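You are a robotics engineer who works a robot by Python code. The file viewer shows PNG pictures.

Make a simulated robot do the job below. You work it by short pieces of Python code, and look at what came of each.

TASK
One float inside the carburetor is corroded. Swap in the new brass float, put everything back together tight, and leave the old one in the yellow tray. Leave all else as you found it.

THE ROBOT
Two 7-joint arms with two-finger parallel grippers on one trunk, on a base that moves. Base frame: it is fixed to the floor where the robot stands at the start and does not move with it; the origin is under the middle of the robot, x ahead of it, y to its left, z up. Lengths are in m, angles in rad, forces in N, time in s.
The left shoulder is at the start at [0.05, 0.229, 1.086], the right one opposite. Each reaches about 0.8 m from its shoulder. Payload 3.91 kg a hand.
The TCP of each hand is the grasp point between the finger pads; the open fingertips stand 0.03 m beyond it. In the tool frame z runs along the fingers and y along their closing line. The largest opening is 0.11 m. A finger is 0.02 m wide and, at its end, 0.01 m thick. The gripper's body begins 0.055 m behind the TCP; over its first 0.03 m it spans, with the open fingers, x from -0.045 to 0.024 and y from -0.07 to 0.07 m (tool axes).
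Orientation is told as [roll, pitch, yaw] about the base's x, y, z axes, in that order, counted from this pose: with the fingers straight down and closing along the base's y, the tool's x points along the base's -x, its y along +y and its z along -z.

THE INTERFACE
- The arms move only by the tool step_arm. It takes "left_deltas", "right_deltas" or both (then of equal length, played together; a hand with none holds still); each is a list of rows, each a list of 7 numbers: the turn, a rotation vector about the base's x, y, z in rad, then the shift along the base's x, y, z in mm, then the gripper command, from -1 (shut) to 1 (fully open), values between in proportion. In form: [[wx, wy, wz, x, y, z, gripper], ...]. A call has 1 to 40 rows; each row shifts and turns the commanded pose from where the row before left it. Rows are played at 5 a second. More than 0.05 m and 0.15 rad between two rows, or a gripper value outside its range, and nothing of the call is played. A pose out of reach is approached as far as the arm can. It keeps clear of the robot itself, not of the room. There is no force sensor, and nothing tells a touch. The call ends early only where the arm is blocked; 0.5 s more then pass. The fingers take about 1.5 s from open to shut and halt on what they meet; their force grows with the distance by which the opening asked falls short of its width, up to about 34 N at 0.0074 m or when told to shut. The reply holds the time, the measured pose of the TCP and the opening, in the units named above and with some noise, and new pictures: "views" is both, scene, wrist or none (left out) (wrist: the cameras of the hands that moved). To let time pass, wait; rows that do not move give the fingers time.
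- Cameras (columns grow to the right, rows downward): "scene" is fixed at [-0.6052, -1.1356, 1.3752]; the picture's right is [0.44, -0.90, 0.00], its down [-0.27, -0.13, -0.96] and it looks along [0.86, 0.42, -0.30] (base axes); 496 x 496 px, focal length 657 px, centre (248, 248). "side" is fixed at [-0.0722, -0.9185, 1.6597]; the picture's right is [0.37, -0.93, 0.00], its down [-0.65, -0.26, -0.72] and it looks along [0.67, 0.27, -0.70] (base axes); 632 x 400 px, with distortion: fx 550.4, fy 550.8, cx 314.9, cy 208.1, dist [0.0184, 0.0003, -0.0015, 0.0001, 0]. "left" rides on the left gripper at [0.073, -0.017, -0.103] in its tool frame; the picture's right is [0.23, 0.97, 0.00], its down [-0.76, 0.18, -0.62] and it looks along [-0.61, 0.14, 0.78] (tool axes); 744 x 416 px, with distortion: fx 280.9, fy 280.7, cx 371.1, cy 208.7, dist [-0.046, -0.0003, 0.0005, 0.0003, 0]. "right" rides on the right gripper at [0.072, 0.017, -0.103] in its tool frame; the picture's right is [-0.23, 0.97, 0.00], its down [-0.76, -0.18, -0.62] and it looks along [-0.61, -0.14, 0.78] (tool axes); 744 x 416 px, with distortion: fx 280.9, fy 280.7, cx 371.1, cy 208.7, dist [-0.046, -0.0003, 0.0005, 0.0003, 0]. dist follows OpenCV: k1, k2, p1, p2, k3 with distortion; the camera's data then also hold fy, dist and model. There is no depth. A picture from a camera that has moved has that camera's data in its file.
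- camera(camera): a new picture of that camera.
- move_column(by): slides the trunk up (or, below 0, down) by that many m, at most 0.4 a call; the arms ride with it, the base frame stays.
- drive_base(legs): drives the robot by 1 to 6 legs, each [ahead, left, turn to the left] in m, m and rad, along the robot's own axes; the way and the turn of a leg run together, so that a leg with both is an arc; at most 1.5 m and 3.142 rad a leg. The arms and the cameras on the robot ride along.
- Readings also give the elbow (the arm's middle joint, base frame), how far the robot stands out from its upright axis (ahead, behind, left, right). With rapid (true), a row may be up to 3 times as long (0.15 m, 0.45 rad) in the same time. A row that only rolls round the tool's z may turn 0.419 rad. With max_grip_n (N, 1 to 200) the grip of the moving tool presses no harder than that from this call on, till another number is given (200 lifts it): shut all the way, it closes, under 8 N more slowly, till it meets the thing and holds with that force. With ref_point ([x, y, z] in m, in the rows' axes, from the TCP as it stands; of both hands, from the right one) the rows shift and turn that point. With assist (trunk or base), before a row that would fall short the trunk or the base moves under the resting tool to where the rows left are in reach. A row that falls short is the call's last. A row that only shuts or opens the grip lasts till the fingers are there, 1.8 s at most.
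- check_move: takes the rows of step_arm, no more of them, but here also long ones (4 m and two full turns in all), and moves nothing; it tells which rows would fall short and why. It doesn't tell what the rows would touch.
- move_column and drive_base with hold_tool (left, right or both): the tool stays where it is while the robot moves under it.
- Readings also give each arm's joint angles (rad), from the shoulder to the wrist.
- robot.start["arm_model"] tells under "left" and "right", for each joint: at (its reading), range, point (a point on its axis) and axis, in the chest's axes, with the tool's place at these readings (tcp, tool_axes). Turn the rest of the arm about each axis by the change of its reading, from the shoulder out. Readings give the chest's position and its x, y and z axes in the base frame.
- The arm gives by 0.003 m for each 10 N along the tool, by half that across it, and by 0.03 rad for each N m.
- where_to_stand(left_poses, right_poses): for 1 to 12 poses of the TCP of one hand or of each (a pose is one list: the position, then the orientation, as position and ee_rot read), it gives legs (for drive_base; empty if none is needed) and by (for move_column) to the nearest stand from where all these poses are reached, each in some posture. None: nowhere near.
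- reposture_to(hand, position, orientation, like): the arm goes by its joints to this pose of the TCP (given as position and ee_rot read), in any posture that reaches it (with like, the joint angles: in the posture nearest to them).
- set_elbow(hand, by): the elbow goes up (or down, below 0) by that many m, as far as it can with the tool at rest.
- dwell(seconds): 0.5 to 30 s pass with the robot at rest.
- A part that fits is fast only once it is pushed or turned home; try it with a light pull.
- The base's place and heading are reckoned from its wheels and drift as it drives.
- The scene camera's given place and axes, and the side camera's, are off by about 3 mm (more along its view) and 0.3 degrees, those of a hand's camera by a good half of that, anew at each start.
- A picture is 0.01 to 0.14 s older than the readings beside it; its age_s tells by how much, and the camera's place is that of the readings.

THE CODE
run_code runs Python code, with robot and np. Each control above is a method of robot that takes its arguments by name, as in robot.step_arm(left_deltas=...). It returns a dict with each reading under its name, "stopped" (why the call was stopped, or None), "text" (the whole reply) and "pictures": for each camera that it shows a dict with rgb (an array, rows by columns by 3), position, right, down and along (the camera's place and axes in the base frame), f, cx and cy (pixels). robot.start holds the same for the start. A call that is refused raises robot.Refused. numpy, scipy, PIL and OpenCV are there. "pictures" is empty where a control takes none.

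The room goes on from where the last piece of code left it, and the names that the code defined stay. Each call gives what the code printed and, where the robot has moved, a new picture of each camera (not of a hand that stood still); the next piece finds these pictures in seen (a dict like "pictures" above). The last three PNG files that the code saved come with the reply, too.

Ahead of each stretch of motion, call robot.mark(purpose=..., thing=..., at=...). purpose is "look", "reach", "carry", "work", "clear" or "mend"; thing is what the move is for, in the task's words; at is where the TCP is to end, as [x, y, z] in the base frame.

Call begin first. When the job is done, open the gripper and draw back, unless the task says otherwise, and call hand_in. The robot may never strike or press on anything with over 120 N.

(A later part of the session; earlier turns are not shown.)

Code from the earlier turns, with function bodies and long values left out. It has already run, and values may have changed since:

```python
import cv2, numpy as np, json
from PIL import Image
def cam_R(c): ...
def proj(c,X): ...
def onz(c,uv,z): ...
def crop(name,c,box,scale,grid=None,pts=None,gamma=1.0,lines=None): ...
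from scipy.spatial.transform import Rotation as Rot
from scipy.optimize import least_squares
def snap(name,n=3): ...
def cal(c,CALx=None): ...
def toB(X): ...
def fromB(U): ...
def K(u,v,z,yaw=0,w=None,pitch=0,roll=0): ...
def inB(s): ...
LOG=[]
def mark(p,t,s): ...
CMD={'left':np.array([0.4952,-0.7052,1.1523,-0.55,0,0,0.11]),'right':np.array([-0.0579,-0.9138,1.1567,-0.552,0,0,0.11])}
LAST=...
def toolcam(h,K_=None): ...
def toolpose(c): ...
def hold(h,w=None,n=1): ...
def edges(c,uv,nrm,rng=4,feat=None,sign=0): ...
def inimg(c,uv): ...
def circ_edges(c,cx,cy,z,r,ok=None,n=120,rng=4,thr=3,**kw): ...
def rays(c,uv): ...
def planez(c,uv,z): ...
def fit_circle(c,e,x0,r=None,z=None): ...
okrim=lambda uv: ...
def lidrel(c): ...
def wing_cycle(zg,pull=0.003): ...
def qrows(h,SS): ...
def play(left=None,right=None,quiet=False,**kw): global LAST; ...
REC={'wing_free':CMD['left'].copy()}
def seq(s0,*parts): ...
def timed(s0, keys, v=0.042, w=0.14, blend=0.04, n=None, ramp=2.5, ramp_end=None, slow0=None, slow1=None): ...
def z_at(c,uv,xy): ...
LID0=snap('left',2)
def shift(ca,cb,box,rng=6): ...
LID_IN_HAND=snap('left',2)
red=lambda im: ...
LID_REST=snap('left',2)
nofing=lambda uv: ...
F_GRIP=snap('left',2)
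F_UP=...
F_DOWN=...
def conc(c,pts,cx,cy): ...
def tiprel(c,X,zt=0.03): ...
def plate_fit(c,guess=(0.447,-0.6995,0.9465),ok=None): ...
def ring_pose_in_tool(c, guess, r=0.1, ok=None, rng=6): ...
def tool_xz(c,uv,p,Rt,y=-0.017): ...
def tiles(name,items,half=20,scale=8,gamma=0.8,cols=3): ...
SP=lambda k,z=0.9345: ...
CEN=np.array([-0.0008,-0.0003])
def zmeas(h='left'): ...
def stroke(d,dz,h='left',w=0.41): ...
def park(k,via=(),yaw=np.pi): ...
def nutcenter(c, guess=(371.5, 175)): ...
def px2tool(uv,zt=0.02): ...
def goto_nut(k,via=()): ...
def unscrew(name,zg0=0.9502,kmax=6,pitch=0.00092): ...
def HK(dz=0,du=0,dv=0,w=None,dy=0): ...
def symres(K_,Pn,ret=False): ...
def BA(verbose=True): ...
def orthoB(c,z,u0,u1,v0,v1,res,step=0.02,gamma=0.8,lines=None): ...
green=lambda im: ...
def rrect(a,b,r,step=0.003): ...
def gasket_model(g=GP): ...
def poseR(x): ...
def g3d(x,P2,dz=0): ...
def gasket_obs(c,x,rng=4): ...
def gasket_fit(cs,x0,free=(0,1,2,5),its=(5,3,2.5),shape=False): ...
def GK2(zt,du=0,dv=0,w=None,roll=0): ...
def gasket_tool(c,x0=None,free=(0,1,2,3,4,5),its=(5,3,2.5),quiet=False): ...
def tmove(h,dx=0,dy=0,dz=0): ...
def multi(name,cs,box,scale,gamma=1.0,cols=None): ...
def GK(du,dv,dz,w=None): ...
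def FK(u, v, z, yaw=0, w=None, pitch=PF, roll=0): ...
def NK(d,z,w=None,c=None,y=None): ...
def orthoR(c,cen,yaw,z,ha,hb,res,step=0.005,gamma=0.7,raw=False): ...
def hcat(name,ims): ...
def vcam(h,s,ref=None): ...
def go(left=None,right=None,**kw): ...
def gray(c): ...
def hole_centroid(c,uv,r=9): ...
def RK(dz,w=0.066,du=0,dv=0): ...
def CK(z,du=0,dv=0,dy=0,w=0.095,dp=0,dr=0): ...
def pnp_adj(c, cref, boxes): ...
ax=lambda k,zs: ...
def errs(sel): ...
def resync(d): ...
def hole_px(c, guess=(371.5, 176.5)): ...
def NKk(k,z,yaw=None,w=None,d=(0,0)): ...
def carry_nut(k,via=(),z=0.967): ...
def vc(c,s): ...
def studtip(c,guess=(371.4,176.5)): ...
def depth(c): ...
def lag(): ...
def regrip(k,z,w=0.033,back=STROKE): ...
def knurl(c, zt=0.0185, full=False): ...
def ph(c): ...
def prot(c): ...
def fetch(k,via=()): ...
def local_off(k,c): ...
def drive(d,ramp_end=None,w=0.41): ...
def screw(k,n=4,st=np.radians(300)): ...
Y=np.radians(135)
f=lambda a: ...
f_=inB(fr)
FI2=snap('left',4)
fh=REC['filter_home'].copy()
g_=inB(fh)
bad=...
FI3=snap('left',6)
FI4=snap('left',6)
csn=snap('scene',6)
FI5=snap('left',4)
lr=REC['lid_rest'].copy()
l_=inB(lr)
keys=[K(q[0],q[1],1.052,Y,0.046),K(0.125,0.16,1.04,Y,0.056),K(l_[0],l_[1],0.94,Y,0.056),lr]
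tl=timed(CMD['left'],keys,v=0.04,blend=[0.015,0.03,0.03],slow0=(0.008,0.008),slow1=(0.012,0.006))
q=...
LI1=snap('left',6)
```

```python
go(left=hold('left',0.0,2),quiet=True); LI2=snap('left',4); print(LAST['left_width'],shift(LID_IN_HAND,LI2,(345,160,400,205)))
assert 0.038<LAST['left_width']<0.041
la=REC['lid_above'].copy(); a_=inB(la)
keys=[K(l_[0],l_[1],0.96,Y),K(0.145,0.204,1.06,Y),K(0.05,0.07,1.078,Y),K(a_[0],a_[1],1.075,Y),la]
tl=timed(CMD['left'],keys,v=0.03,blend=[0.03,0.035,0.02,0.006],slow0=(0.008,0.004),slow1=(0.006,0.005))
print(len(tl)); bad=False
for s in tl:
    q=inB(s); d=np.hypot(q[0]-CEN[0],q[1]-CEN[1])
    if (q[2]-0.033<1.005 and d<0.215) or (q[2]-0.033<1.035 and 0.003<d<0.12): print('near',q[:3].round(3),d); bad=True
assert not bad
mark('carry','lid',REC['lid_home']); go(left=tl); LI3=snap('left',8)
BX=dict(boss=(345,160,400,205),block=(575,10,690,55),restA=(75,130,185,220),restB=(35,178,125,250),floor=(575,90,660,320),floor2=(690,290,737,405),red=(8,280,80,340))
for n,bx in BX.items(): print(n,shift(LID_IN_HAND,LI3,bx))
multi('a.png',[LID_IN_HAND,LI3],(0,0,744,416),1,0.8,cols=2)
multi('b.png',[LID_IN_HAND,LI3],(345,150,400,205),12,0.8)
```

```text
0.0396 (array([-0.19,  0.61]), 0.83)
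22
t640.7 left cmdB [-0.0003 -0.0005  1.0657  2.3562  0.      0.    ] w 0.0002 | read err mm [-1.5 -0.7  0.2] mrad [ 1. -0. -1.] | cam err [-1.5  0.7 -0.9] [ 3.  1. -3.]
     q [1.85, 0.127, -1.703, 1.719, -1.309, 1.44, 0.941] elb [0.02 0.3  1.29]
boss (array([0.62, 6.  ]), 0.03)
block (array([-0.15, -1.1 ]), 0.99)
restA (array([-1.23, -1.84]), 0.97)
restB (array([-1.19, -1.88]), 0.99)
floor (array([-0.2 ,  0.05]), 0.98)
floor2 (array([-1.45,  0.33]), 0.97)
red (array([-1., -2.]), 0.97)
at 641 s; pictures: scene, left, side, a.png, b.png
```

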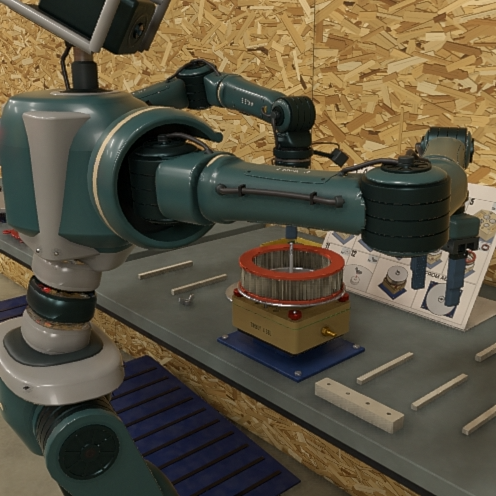

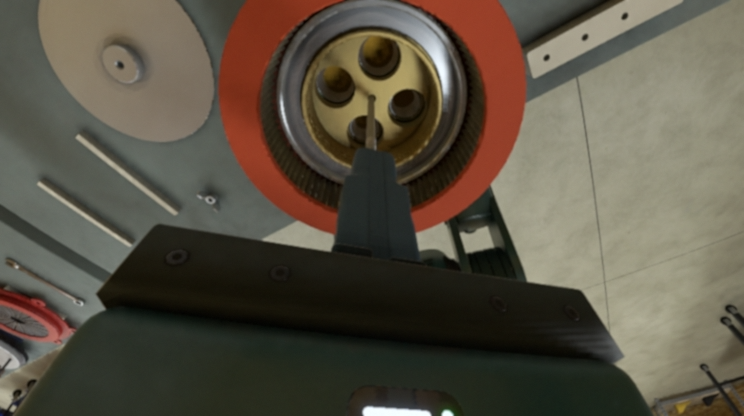

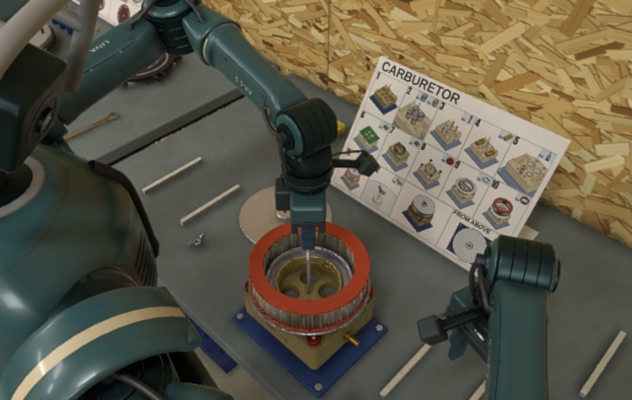

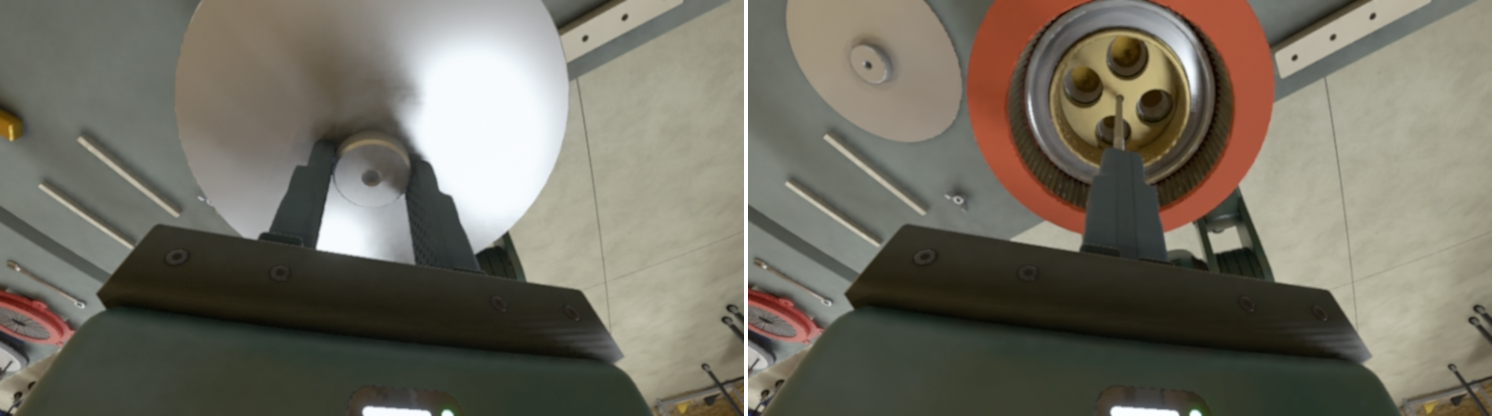

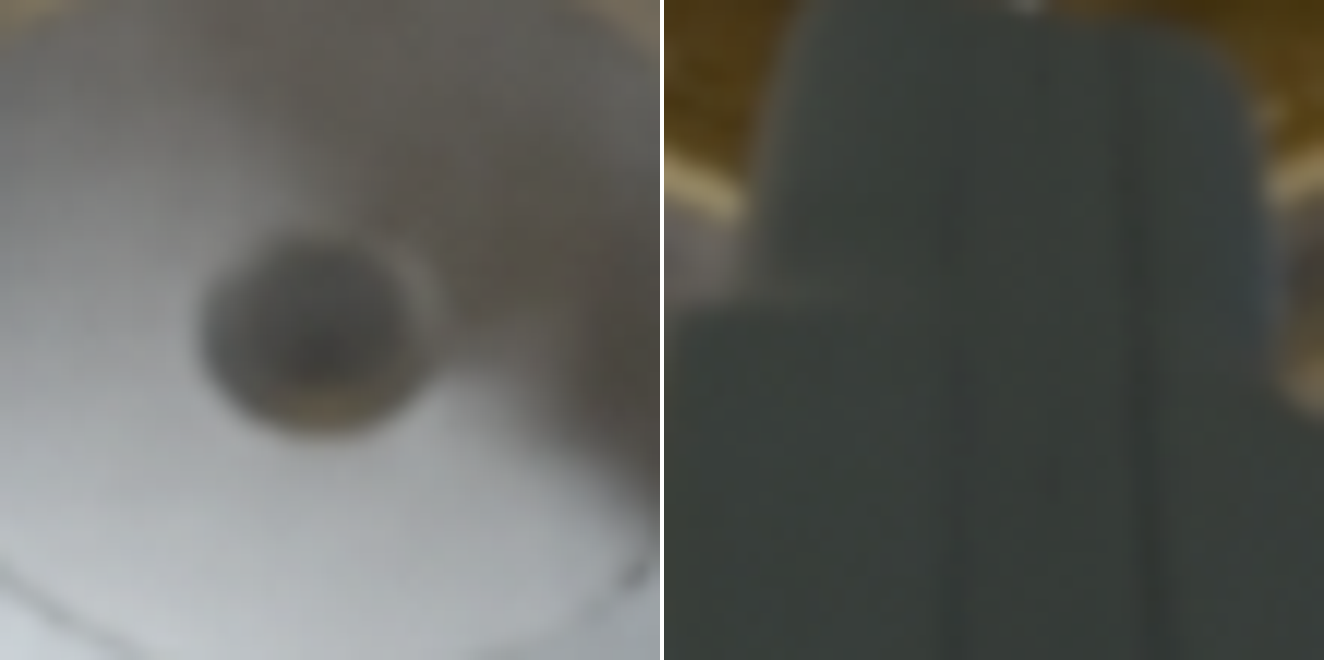

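```python
cs=snap('side',8)
def lid_fit(c,guess,ok=None,r=0.1,zfix=None):
    cc=cal(c); g=fromB(guess); e=circ_edges(cc,*g,r,ok,rng=5)
    x,res=fit_circle(cc,e,list(g),r=r); return toB(x).round(4),len(e),round(res,2)
print('now ',lid_fit(LI3,(0.165,0.232,0.824),lambda uv:(uv[:,0]<205)&(uv[:,1]>6)))
print('before',lid_fit(FI4,(0.165,0.232,0.824),lambda uv:(uv[:,1]>6)),lid_fit(FI3,(0.165,0.232,0.824),lambda uv:(uv[:,1]>6)),lid_fit(F_UP,(0.165,0.232,0.824),lambda uv:(uv[:,1]>6)))
for n,c in [('LID0',LID0),('INHAND',LID_IN_HAND),('REST',LID_REST),('LI1',LI1),('LI2',LI2)]:
    p,Rt=toolpose(c); tc=toolcam('left'); tc['rgb']=c['rgb']
    e=circ_edges(tc,0,0,0.029,0.1,lambda uv:(uv[:,1]>6)&(uv[:,1]<215),rng=6); x,res=fit_circle(tc,e,[0,0,0.029],r=0.1); print(n,(x*1000).round(2),len(e),res.round(2))
multi('a.png',[LID0,LID_IN_HAND,LI1,LI2],(305,115,445,225),5,0.7,cols=2)
crop('b.png',LI3,(85,25,165,105),10,10,gamma=0.9)
for t,d in LOG[-3:]: print(t,inB(d['left'][0]).round(4),d['left'][1][6])
```

```text
now  (array([0.1622, 0.2327, 0.8217]), 68, np.float64(0.09))
before (array([0.1649, 0.2337, 0.8234]), 91, np.float64(0.12)) (array([0.1639, 0.2342, 0.8216]), 89, np.float64(0.11)) (array([0.1638, 0.2337, 0.8231]), 91, np.float64(0.12))
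LID0 [-0.88  0.11 30.63] 44 0.12
INHAND [-1.13  0.2  30.66] 44 0.13
REST [-1.11  0.28 30.66] 44 0.05
LI1 [-1.17 -0.21 30.7 ] 44 0.06
LI2 [-1.23  0.33 30.68] 44 0.04
634.8 [0.165  0.232  0.8525 2.3562 0.     0.     0.056 ] 0.056
636.0 [0.165  0.232  0.8525 2.3562 0.     0.     0.    ] 0.0396
640.7 [-0.0003 -0.0005  1.0657  2.3562  0.      0.      0.    ] 0.0002
at 641 s; pictures: a.png, b.png
```

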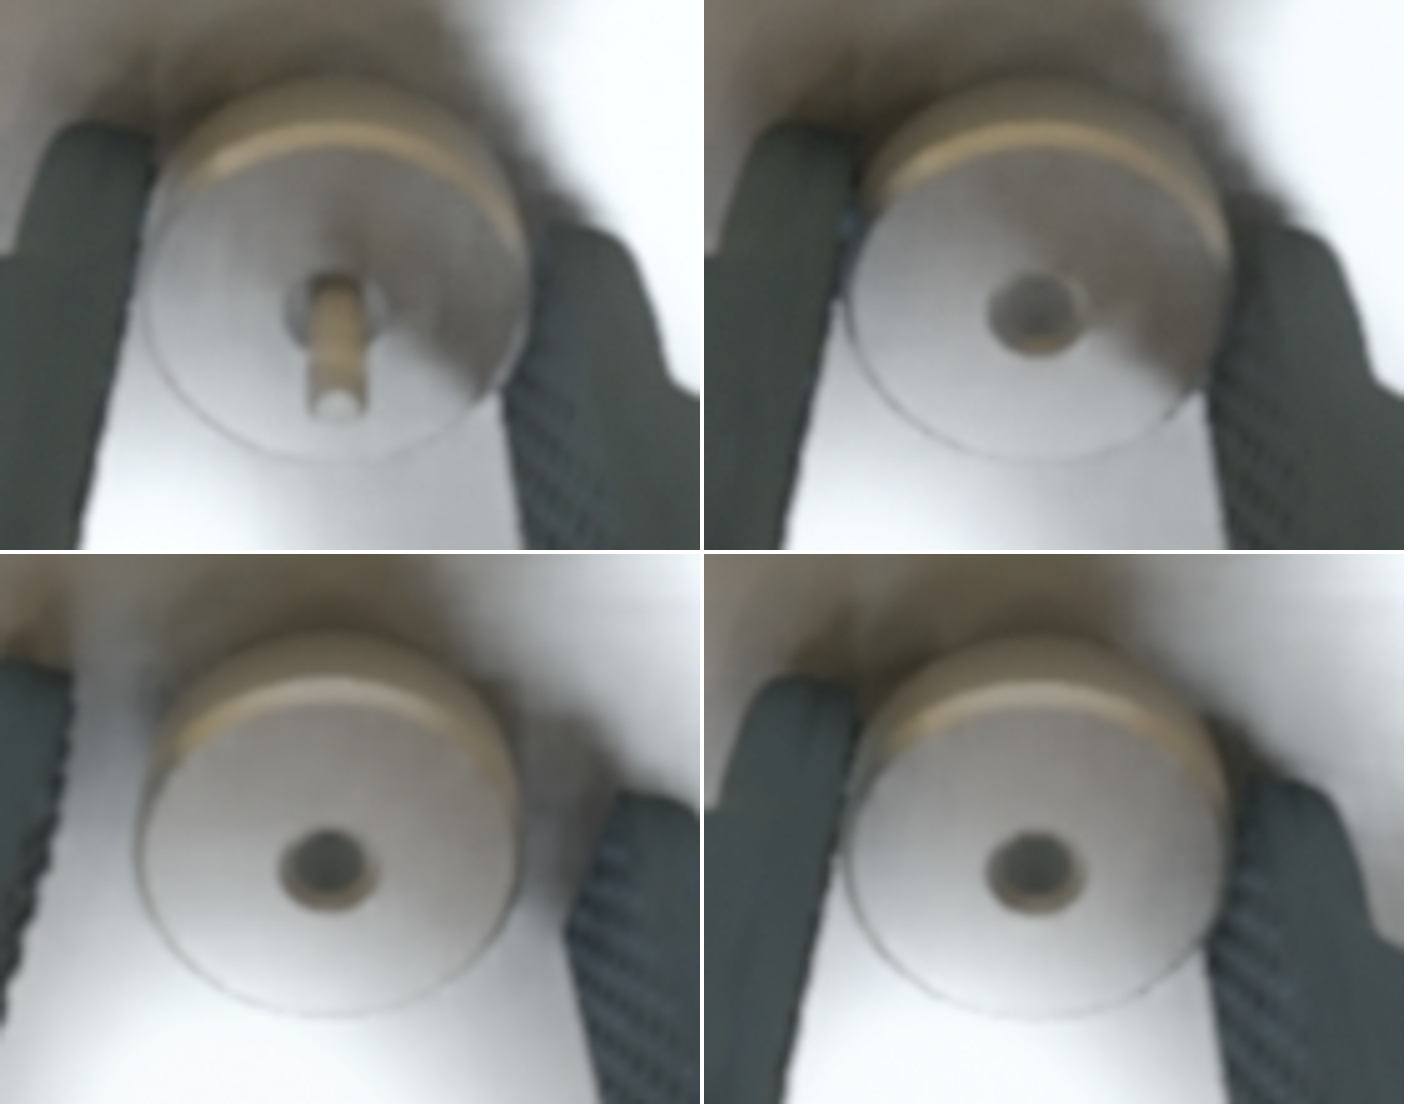

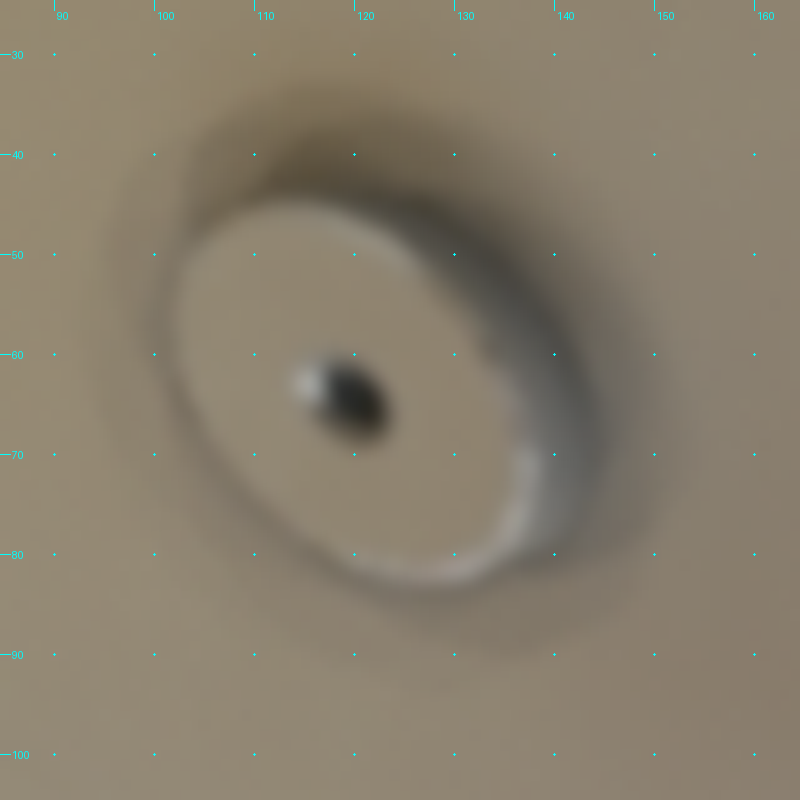

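```python
print(np.array([inB(s) for s in tl])[:10].round(4))
print('hand moved on closing?',shift(LI1,LI2,(625,140,720,230)),'lid',shift(LI1,LI2,(170,40,230,200)),shift(LI1,LI2,(352,165,390,195)))
O=[orthoR(cal(c),(0.10,0.30),0,0.8335,0.16,0.16,0.0005,raw=True)[0] for c in (FI4,FI3,LI3,F_UP)]
Image.fromarray(np.concatenate(O[:3],1)).save('a.png')
for nm,bx in dict(boss=(410,140,505,245),rest=(130,290,190,560)).items(): print(nm,[shift({'rgb':O[0]},{'rgb':o},bx,10) for o in O[1:]])
```

```text
[[0.165  0.232  0.8544 2.3562 0.     0.     0.    ]
 [0.165  0.232  0.8583 2.3562 0.     0.     0.    ]
 [0.165  0.232  0.8633 2.3562 0.     0.     0.    ]
 [0.165  0.232  0.8776 2.3562 0.     0.     0.    ]
 [0.165  0.232  0.9028 2.3562 0.     0.     0.    ]
 [0.165  0.232  0.9316 2.3562 0.     0.     0.    ]
 [0.1635 0.2299 0.9603 2.3562 0.     0.     0.    ]
 [0.1594 0.2241 0.9882 2.3562 0.     0.     0.    ]
 [0.1539 0.2165 1.0155 2.3562 0.     0.     0.    ]
 [0.1474 0.2073 1.0419 2.3562 0.     0.     0.    ]]
hand moved on closing? (array([0.33, 0.8 ]), 0.96) lid (array([1.03, 0.35]), 0.99) (array([0.58, 0.59]), 0.98)
boss [(array([1.73, 2.33]), 0.95), (array([4.69, 5.85]), 0.92), (array([0.8 , 1.58]), 0.94)]
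rest [(array([2.82, 8.16]), 0.49), (array([ 0.81, -2.21]), 0.47), (array([-0.34,  5.06]), 0.49)]
at 641 s; pictures: a.png
```

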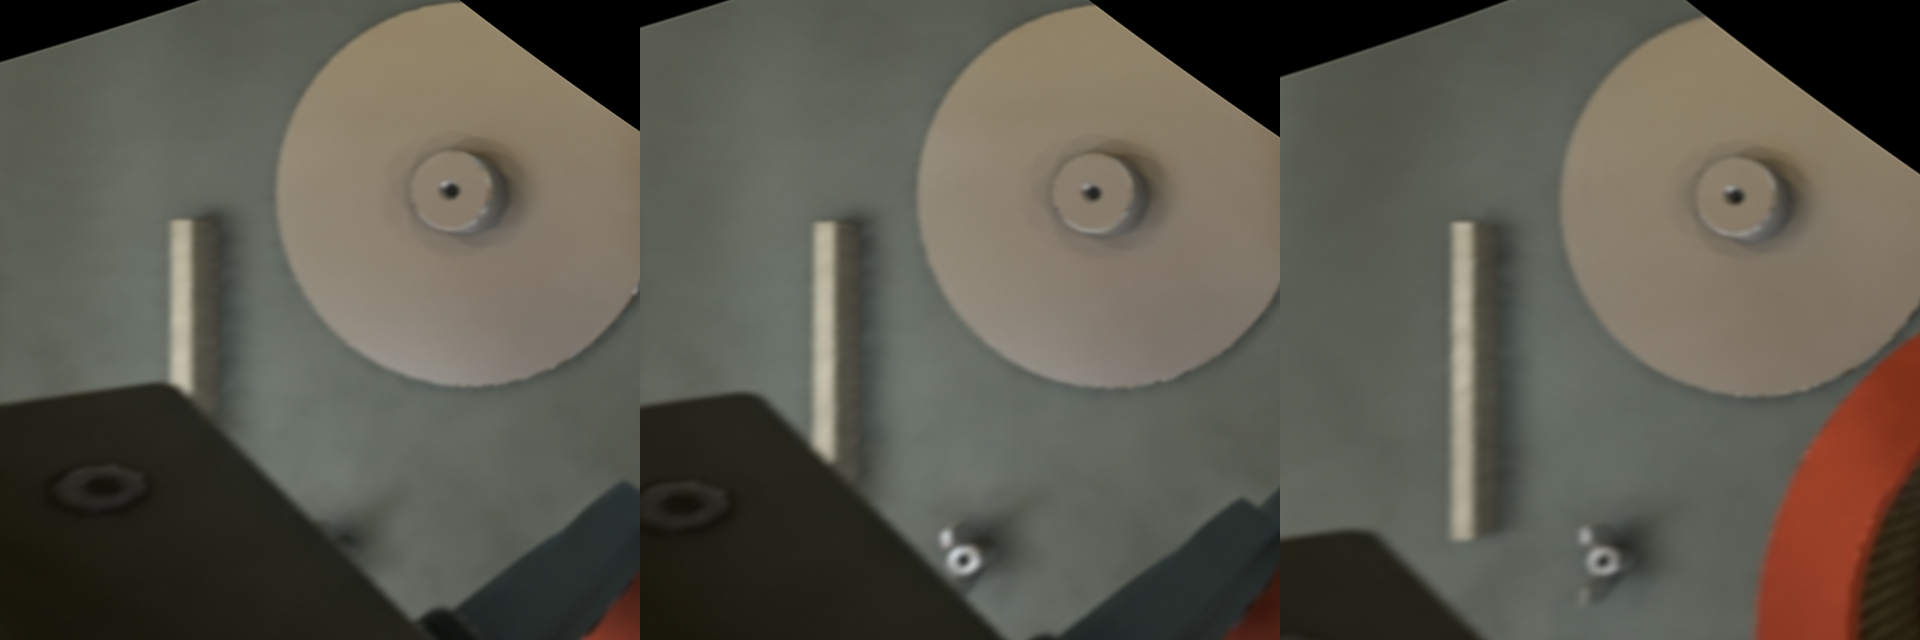

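```python
LC=np.array([0.163,0.2295])
keys=[K(0.01,0.014,1.068,Y,0.01),K(0.125,0.175,1.04,Y,0.056),K(LC[0],LC[1],0.94,Y,0.056),K(LC[0],LC[1],0.864,Y,0.056)]
tl=timed(CMD['left'],keys,v=0.04,blend=[0.005,0.04,0.03],slow1=(0.004,0.008))
print(len(tl)); mark('mend','lid',K(LC[0],LC[1],0.8525)); go(left=tl)
def lid_tool(c,z0=0.0305,full=False):
    tc=toolcam('left'); tc['rgb']=c['rgb']
    e=circ_edges(tc,-0.001,0,z0,0.1,lambda uv:(uv[:,1]>6)&(uv[:,1]<215),rng=7); x,res=fit_circle(tc,e,[0,0,z0],r=0.1)
    e=circ_edges(tc,*x,0.1,lambda uv:(uv[:,1]>6)&(uv[:,1]<215),rng=3); x,res=fit_circle(tc,e,list(x),r=0.1)
    return (x*1000).round(2),len(e),res.round(2)
LI4=snap('left',6); print(lid_tool(LI4,0.042),lid_tool(LID0),lid_tool(LID_IN_HAND))
crop('a.png',LI4,(305,100,445,210),8,10,gamma=0.7)
```

```text
14
t644.0 left cmdB [0.163  0.2295 0.864  2.3562 0.     0.    ] w 0.056 | read err mm [-0.1  1.3 -0.5] mrad [ 0.  7. -2.] | cam err [-0.3  1.7 -0.6] [ 1.  5. -2.]
     q [1.492, 0.661, -1.923, 1.52, -1.614, 1.175, 0.262] elb [0.01 0.46 1.17]
(array([-0.48,  0.17, 41.54]), 49, np.float64(0.05)) (array([-0.88,  0.12, 30.63]), 45, np.float64(0.11)) (array([-1.09,  0.2 , 30.67]), 45, np.float64(0.1))
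at 644 s; pictures: scene, left, side, a.png
```

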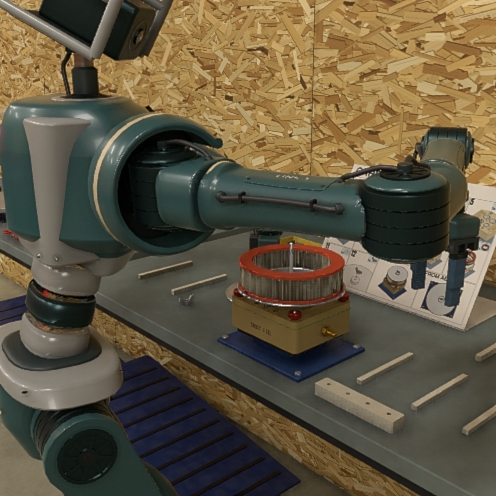

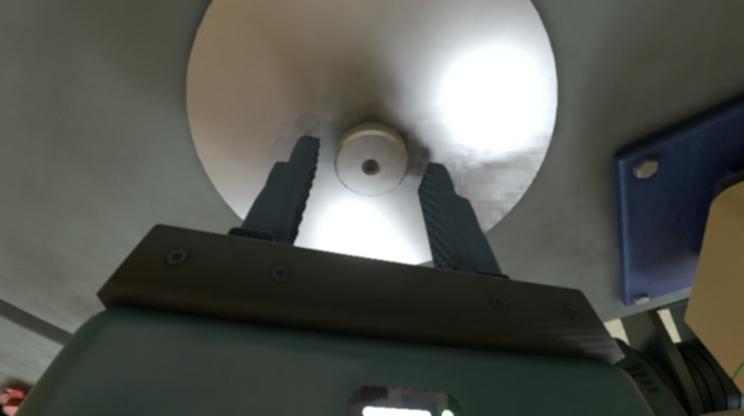

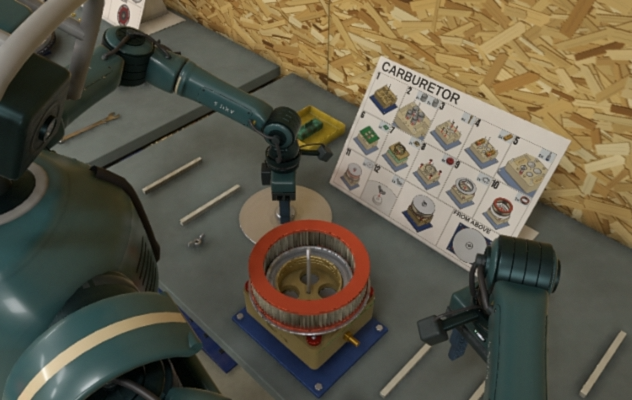

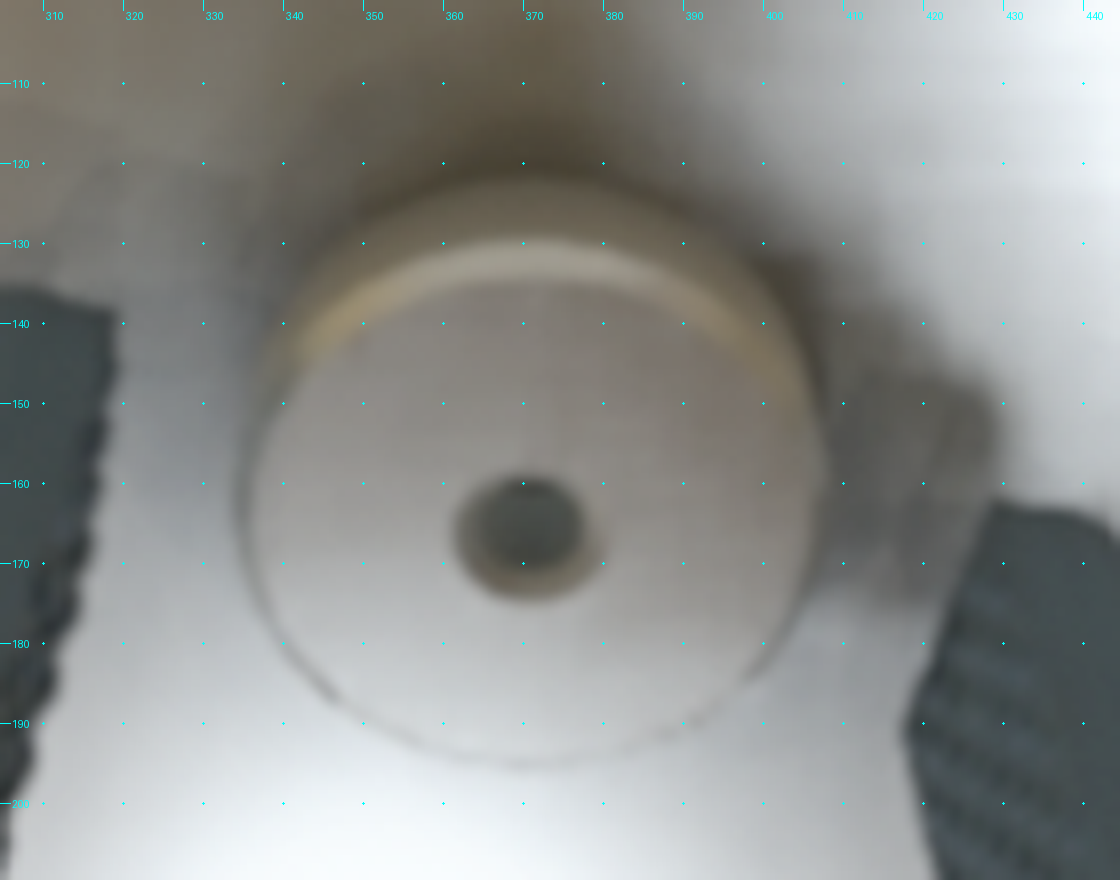

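```python
go(left=timed(CMD['left'],[K(LC[0],LC[1],0.8528,Y,0.056)],v=0.004,ramp=1.2),quiet=True); print(lid_tool(snap('left',3)))
go(left=hold('left',0.0,3)); LI5=snap('left',4); print(lid_tool(LI5))
go(left=timed(CMD['left'],[K(LC[0],LC[1],0.859,Y)],v=0.0016,ramp=1.2)); LI6=snap('left',4); print(lid_tool(LI6))
```

```text
(array([-0.59,  0.3 , 30.96]), 45, np.float64(0.05))
t646.1 left cmdB [0.163  0.2295 0.8528 2.3562 0.     0.    ] w 0.0395 | read err mm [0.2 1.  0.3] mrad [ 0.  7. -2.] | cam err [-0.7  2.   1. ] [ 1.  8. -3.]
     q [1.471, 0.653, -1.927, 1.501, -1.625, 1.157, 0.258] elb [0.01 0.46 1.17]
(array([-0.57,  0.45, 30.82]), 45, np.float64(0.05))
t647.9 left cmdB [0.163  0.2295 0.859  2.3562 0.     0.    ] w 0.0395 | read err mm [ 0.2 -0.3 -0.8] mrad [ 0.  7. -2.] | cam err [ 1.1 -0.7  0.8] [-0.  5. -2.]
     q [1.482, 0.656, -1.923, 1.51, -1.62, 1.169, 0.26] elb [0.01 0.46 1.17]
(array([-0.45,  0.41, 30.78]), 45, np.float64(0.06))
at 648 s; pictures: scene, left, side
```

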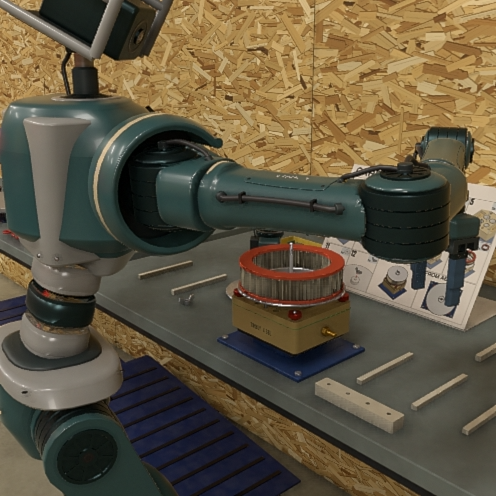

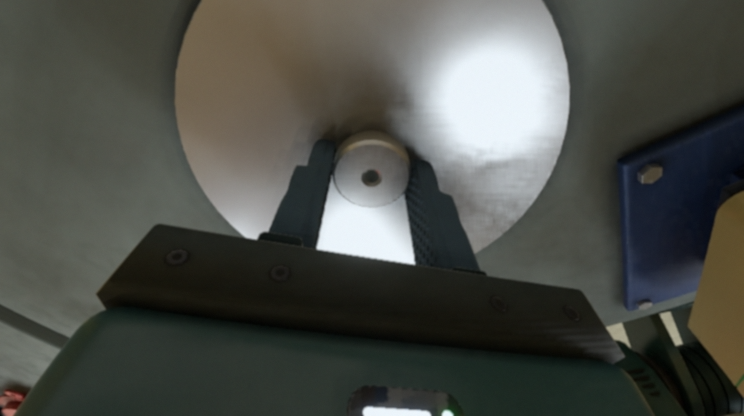

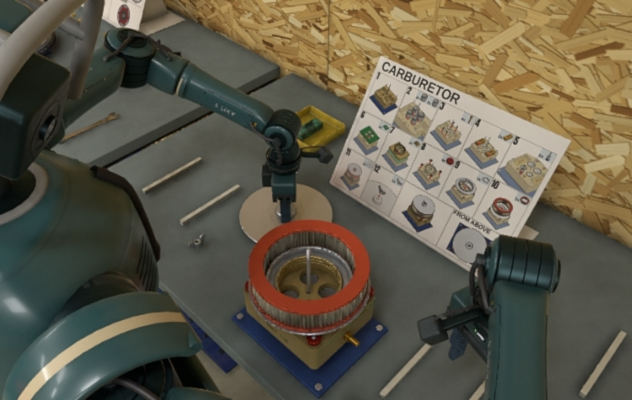

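```python
mark('carry','lid',REC['lid_home'])
for z,v in [(0.885,0.004),(0.925,0.006)]:
    go(left=timed(CMD['left'],[K(LC[0],LC[1],z,Y)],v=v,ramp=2.5)); c=snap('left',3); r=lid_tool(c); print(r)
    if r[0][2]>31.1 or LAST['left_width']<0.038: break
```

```text
t649.9 left cmdB [0.163  0.2295 0.885  2.3562 0.     0.    ] w 0.0395 | read err mm [ 0.8  0.5 -0.9] mrad [ 0.  7. -2.] | cam err [-0.4  0.4  0.2] [ 1.  7. -0.]
     q [1.525, 0.679, -1.904, 1.548, -1.599, 1.216, 0.264] elb [0.01 0.46 1.18]
(array([-0.43,  0.45, 30.8 ]), 45, np.float64(0.08))
t652.4 left cmdB [0.163  0.2295 0.925  2.3562 0.     0.    ] w 0.0395 | read err mm [ 0.2 -0.6 -0.9] mrad [0. 7. 0.] | cam err [-0.7  0.7  0.6] [ 2.  6. -0.]
     q [1.585, 0.702, -1.873, 1.588, -1.564, 1.285, 0.267] elb [0.01 0.47 1.2 ]
(array([-0.43,  0.49, 30.81]), 45, np.float64(0.07))
at 652 s; pictures: scene, left, side
```

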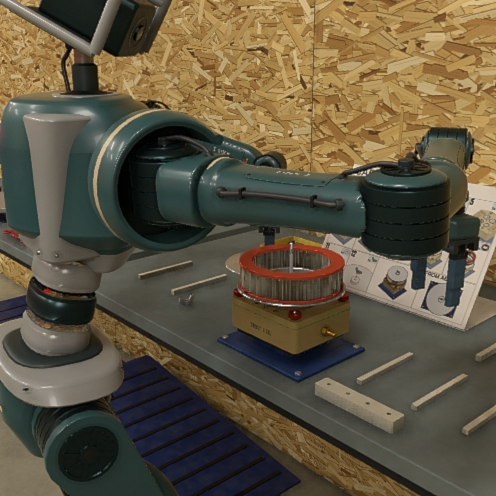

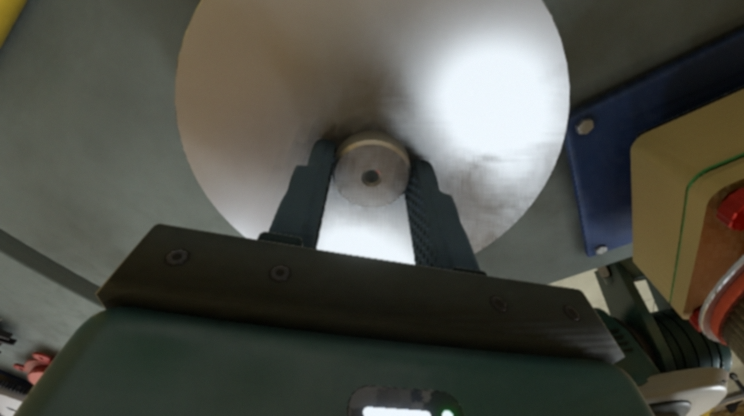

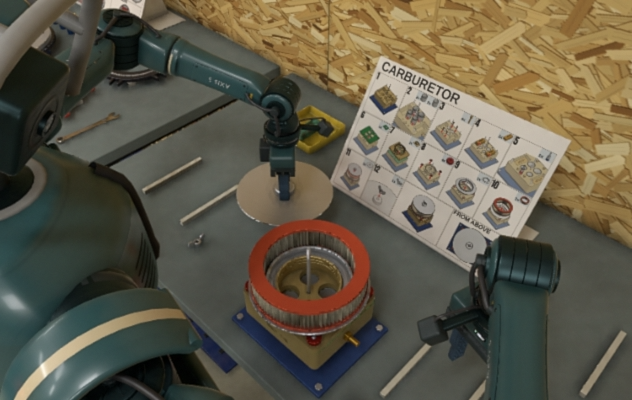

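```python
for (u,v,z) in [(LC[0],LC[1],0.99),(0.15,0.211,1.068)]:
    go(left=timed(CMD['left'],[K(u,v,z,Y)],v=0.006,ramp=2.5)); c=snap('left',3); r=lid_tool(c); print(r)
    if r[0][2]>31.1 or LAST['left_width']<0.038: break
```

```text
t655.4 left cmdB [0.163  0.2295 0.99   2.3562 0.     0.    ] w 0.0395 | read err mm [-0.1  0.7  0.1] mrad [0. 7. 0.] | cam err [-0.7  0.1 -0. ] [1. 5. 0.]
     q [1.689, 0.73, -1.813, 1.63, -1.489, 1.41, 0.265] elb [-0.    0.48  1.23]
(array([-0.42,  0.52, 30.78]), 45, np.float64(0.08))
t659.1 left cmdB [0.15   0.211  1.068  2.3562 0.     0.    ] w 0.0395 | read err mm [ 1.9 -0.4  0.3] mrad [ 0.  6. -2.] | cam err [-0.5  0.3 -0.4] [ 1.  3. -0.]
     q [1.834, 0.702, -1.756, 1.655, -1.372, 1.548, 0.314] elb [-0.    0.47  1.26]
(array([-0.34,  0.44, 30.76]), 45, np.float64(0.1))
at 659 s; pictures: scene, left, side
```

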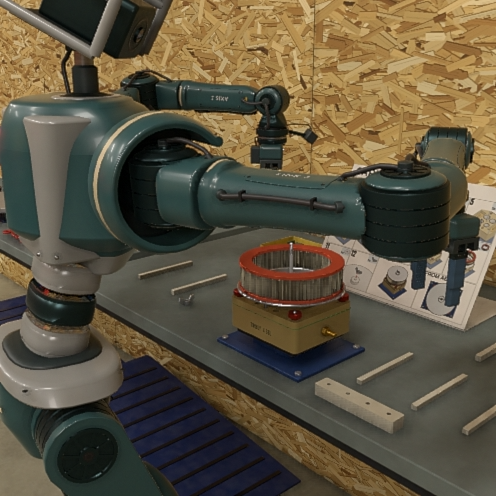

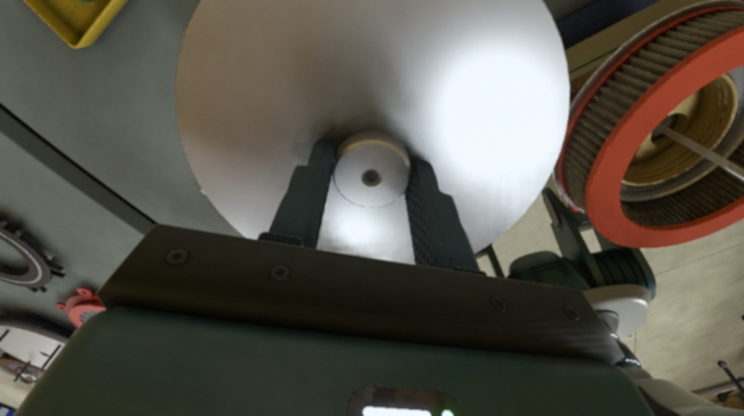

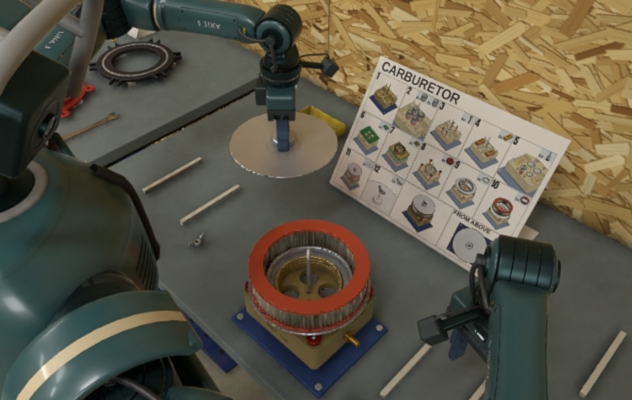

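```python
tl=timed(CMD['left'],[K(0.075,0.105,1.073,Y),K(a_[0],a_[1],1.0715,Y),K(a_[0],a_[1],1.0657,Y)],v=0.011,ramp=4,blend=[0.03,0.004],slow1=(0.006,0.003))
print(len(tl)); go(left=tl); LI7=snap('left',8); print(lid_tool(LI7))
BX=dict(block=(580,10,690,55),restA=(75,130,175,215),restB=(35,178,125,250),floor=(575,90,660,320),floor2=(690,290,737,405),red=(8,280,80,340))
for n,bx in BX.items(): print(n,shift(LID_IN_HAND,LI7,bx),shift(LI3,LI7,bx))
crop('a.png',LI3,(340,70,400,160),10,5,gamma=0.8,pts=proj(vc(LI3,la),fromB(np.array([[CEN[0],CEN[1],z] for z in (0.9198,0.97,1.0066,1.0276)]))))
```

```text
29
t665.1 left cmdB [-0.0003 -0.0005  1.0657  2.3562  0.      0.    ] w 0.0395 | read err mm [-0.4 -0.4  0.2] mrad [ 0.  6. -2.] | cam err [-0.   0.6  0.8] [ 1.  7. -3.]
     q [1.827, 0.129, -1.676, 1.712, -1.323, 1.471, 0.941] elb [0.03 0.3  1.28]
(array([-0.59,  0.31, 30.78]), 45, np.float64(0.13))
block (array([ 0.91, -2.09]), 0.99) (array([ 1.04, -1.  ]), 1.0)
restA (array([ 0.83, -1.89]), 0.99) (array([ 2.05, -0.07]), 0.98)
restB (array([-0.05, -2.96]), 0.99) (array([ 1.15, -1.09]), 0.99)
floor (array([ 0.25, -0.42]), 0.93) (array([0.84, 0.76]), 0.93)
floor2 (array([-1.3 , -1.44]), 0.95) (array([-0.11, -1.79]), 0.98)
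red (array([ 1.25, -3.3 ]), 0.96) (array([ 2.22, -1.33]), 0.97)
at 665 s; pictures: scene, left, side, a.png
```

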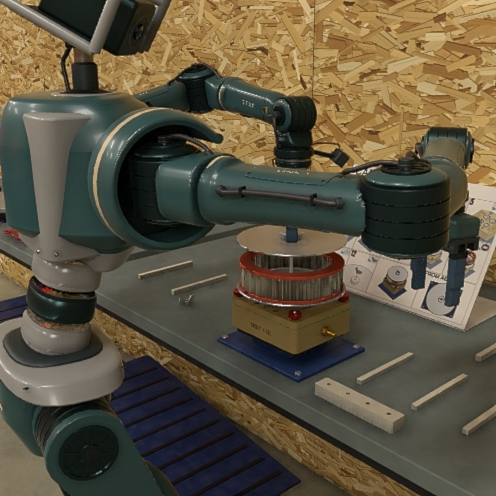

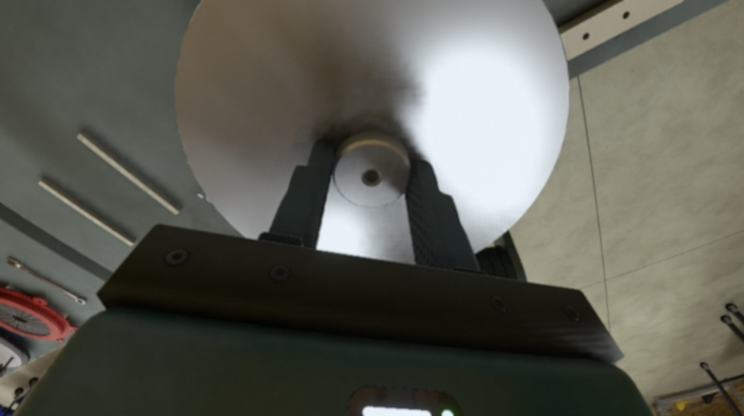

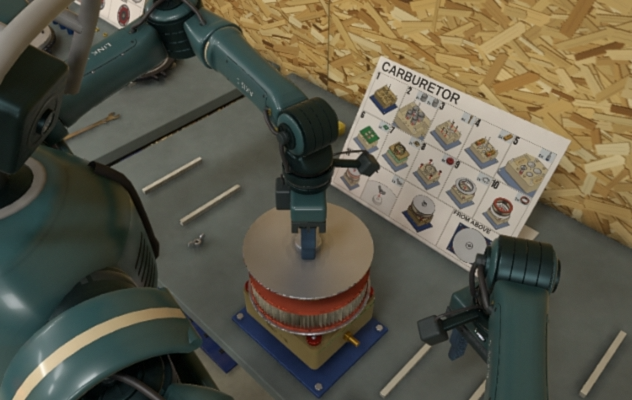

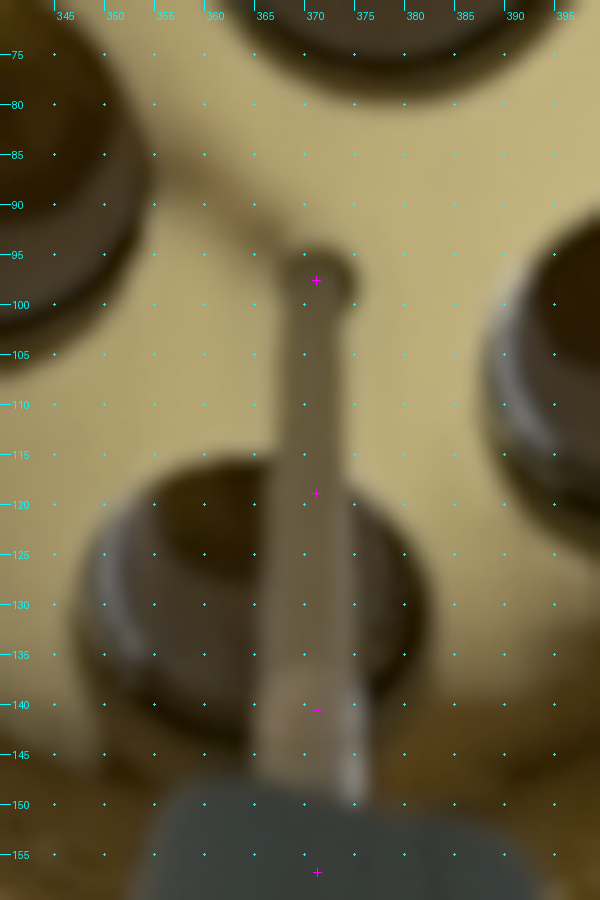

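```python
def relpose(ca,cb,sa,regions):
    # camera of cb relative to that of ca (taken as the nominal camera at state sa); regions: (box, plane z)
    A=vc(ca,sa); g=lambda c:cv2.cvtColor(c['rgb'],cv2.COLOR_RGB2GRAY)
    def nrm(I):
        I=I.astype(np.float32); h=cv2.GaussianBlur(I,(0,0),0.8)/(cv2.GaussianBlur(I,(0,0),6)+10); return np.clip(h*140,0,255).astype(np.uint8)
    Ia,Ib=nrm(g(ca)),nrm(g(cb)); X=[];U=[];G=[]
    for i,(bx,z) in enumerate(regions):
        m=np.zeros_like(Ia); m[bx[1]:bx[3],bx[0]:bx[2]]=255; p=cv2.goodFeaturesToTrack(Ia,8,0.15,6,mask=m,blockSize=7)
        if p is None: continue
        q,st,_=cv2.calcOpticalFlowPyrLK(Ia,Ib,p,None,winSize=(15,15),maxLevel=1,criteria=(3,50,0.001))
        for a,b,s in zip(p[:,0],q[:,0],st[:,0]):
            if s: X.append(onz(A,a,z)); U.append(b); G.append(i)
    X=np.array(X);U=np.array(U)
    def cam(x):
        c=dict(A); c['position']=A['position']+x[:3]; c['right'],c['down'],c['along']=cam_R(A)@Rot.from_rotvec(x[3:]).as_matrix().T; return c
    o=least_squares(lambda x:(proj(cam(x),X)-U).ravel(),np.zeros(6),x_scale=1e-3,loss='cauchy',f_scale=0.2)
    cov=np.linalg.inv(o.jac.T@o.jac)*0.15**2
    print('n',np.bincount(G),'res',np.median(abs(o.fun)).round(2),'sd mm',(np.sqrt(np.diag(cov))*1000).round(2)); return cam(o.x),A
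RG=[((575,10,690,58),0.842),((70,125,190,222),0.8317),((32,172,128,243),0.8317),((590,255,640,300),0.0),((695,290,737,408),0.0),((8,280,78,335),0.83),((5,250,90,310),0.823)]
cB,cA=relpose(LID_IN_HAND,LI7,la,RG)
def holeW(cam,c):
    p,Rt=toolpose(dict(cam,name='left')); return toB(p+Rt@(lid_tool(c)[0]/1000))
print('hole then',holeW(cA,LID_IN_HAND)*1000,'now',holeW(cB,LI7)*1000)
cB2,cA2=relpose(LI3,LI7,la,RG)
print('with LI3 frame: hole',holeW(cB2,LI7)*1000,' stud foot',toB(onz(cA2,(370.8,97.8),0.9198))*1000,'stud at thread',toB(onz(cA2,(370.3,139),1.0066))*1000)
tcam=dict(cA2); e=circ_edges(tcam,*fromB([CEN[0],CEN[1],0.9965]),0.096,lambda uv:(uv[:,1]>6)&(uv[:,1]<200),rng=5); x,res=fit_circle(tcam,e,list(fromB([CEN[0],CEN[1],0.9965])),r=0.096); print('filter top',toB(x)*1000,res)
```

```text
n [2 2 1 8 8 8 6] res 0.1 sd mm [0.15 0.24 0.21 0.32 0.11 0.1 ]
hole then [  -1.2122    0.1293 1035.03  ] now [  -2.0922   -0.3863 1035.5825]
n [2 2 1 5 8 8 6] res 0.11 sd mm [0.13 0.21 0.2  0.3  0.12 0.11]
with LI3 frame: hole [  -0.242    -0.1384 1035.2532]  stud foot [ -0.7764   0.1126 919.8   ] stud at thread [   0.4433   -0.38   1006.6   ]
filter top [ -0.3647  -0.8936 996.0669] 0.08052377428537094
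at 665 s; pictures: none, as the robot has not moved
```

```python
LD=np.array([a_[0]+0.0002,a_[1]+0.0003])
go(left=timed(CMD['left'],[K(*LD,1.063,Y),K(*LD,1.0555,Y)],v=0.0016,ramp=1.2,blend=0.001)); c=snap('left',4); r=lid_tool(c); print(r); LI8=c
multi('a.png',[LI7,LI8],(345,150,400,205),12,0.8)
```

```text
t666.8 left cmdB [-0.0001 -0.0002  1.0555  2.3562  0.      0.    ] w 0.0395 | read err mm [-0.8 -0.5  1.1] mrad [ 0.  6. -2.] | cam err [-0.6  0.6 -0.3] [-1.  5. -2.]
     q [1.812, 0.129, -1.689, 1.719, -1.342, 1.457, 0.944] elb [0.03 0.3  1.28]
(array([-0.49,  0.29, 30.81]), 45, np.float64(0.14))
at 667 s; pictures: scene, left, side, a.png
```

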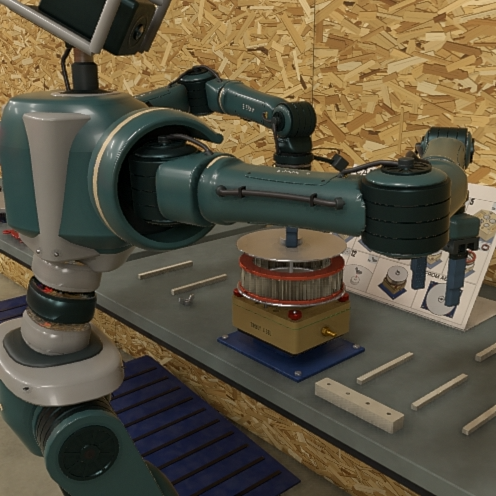

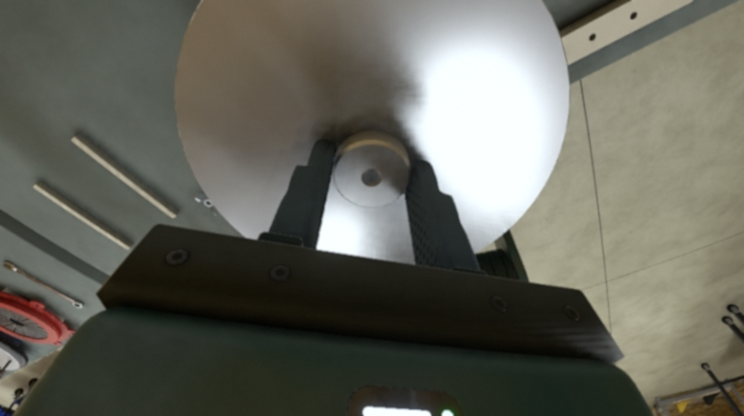

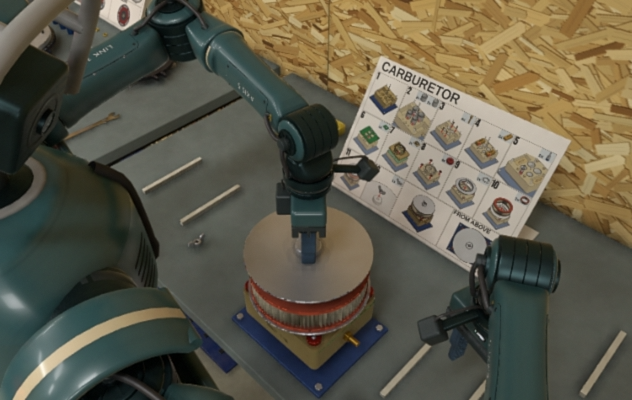

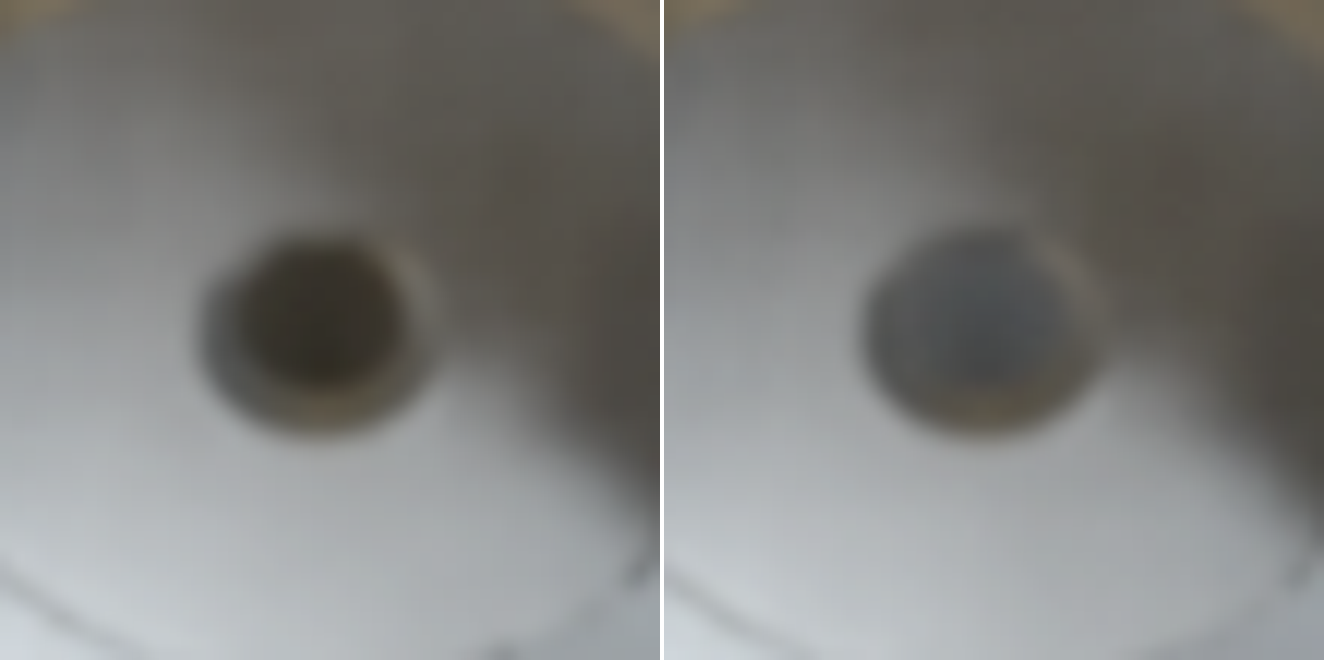

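```python
go(left=timed(CMD['left'],[K(*LD,1.043,Y)],v=0.0025,ramp=1.2)); c=snap('left',4); r=lid_tool(c); print(r); LI9=c
assert zmeas()-CMD['left'][2]<0.002
go(left=timed(CMD['left'],[K(*LD,1.028,Y)],v=0.0028,ramp=1.2,ramp_end=2)); LI10=snap('left',4); print(lid_tool(LI10))
multi('a.png',[LI9,LI10,LID0],(345,150,400,210),8.5,0.8)
csn=snap('scene',6); crop('b.png',csn,(215,225,375,345),8,10,gamma=0.8)
```

```text
t668.4 left cmdB [-0.0001 -0.0002  1.043   2.3562  0.      0.    ] w 0.0395 | read err mm [-0.1 -0.1 -0.7] mrad [ 0.  6. -2.] | cam err [-0.3  0.4  0.5] [ 1.  6. -2.]
     q [1.792, 0.127, -1.709, 1.723, -1.363, 1.436, 0.949] elb [0.03 0.3  1.27]
(array([-0.42,  0.27, 30.82]), 45, np.float64(0.13))
t670.0 left cmdB [-0.0001 -0.0002  1.028   2.3562  0.      0.    ] w 0.0395 | read err mm [0.4 1.3 0.8] mrad [ 0.  6. -2.] | cam err [0.1 0.4 0.8] [ 1.  5. -2.]
     q [1.77, 0.126, -1.73, 1.728, -1.391, 1.414, 0.955] elb [0.03 0.3  1.26]
(array([-0.37,  0.22, 30.79]), 45, np.float64(0.14))
at 670 s; pictures: scene, left, side, a.png, b.png
```

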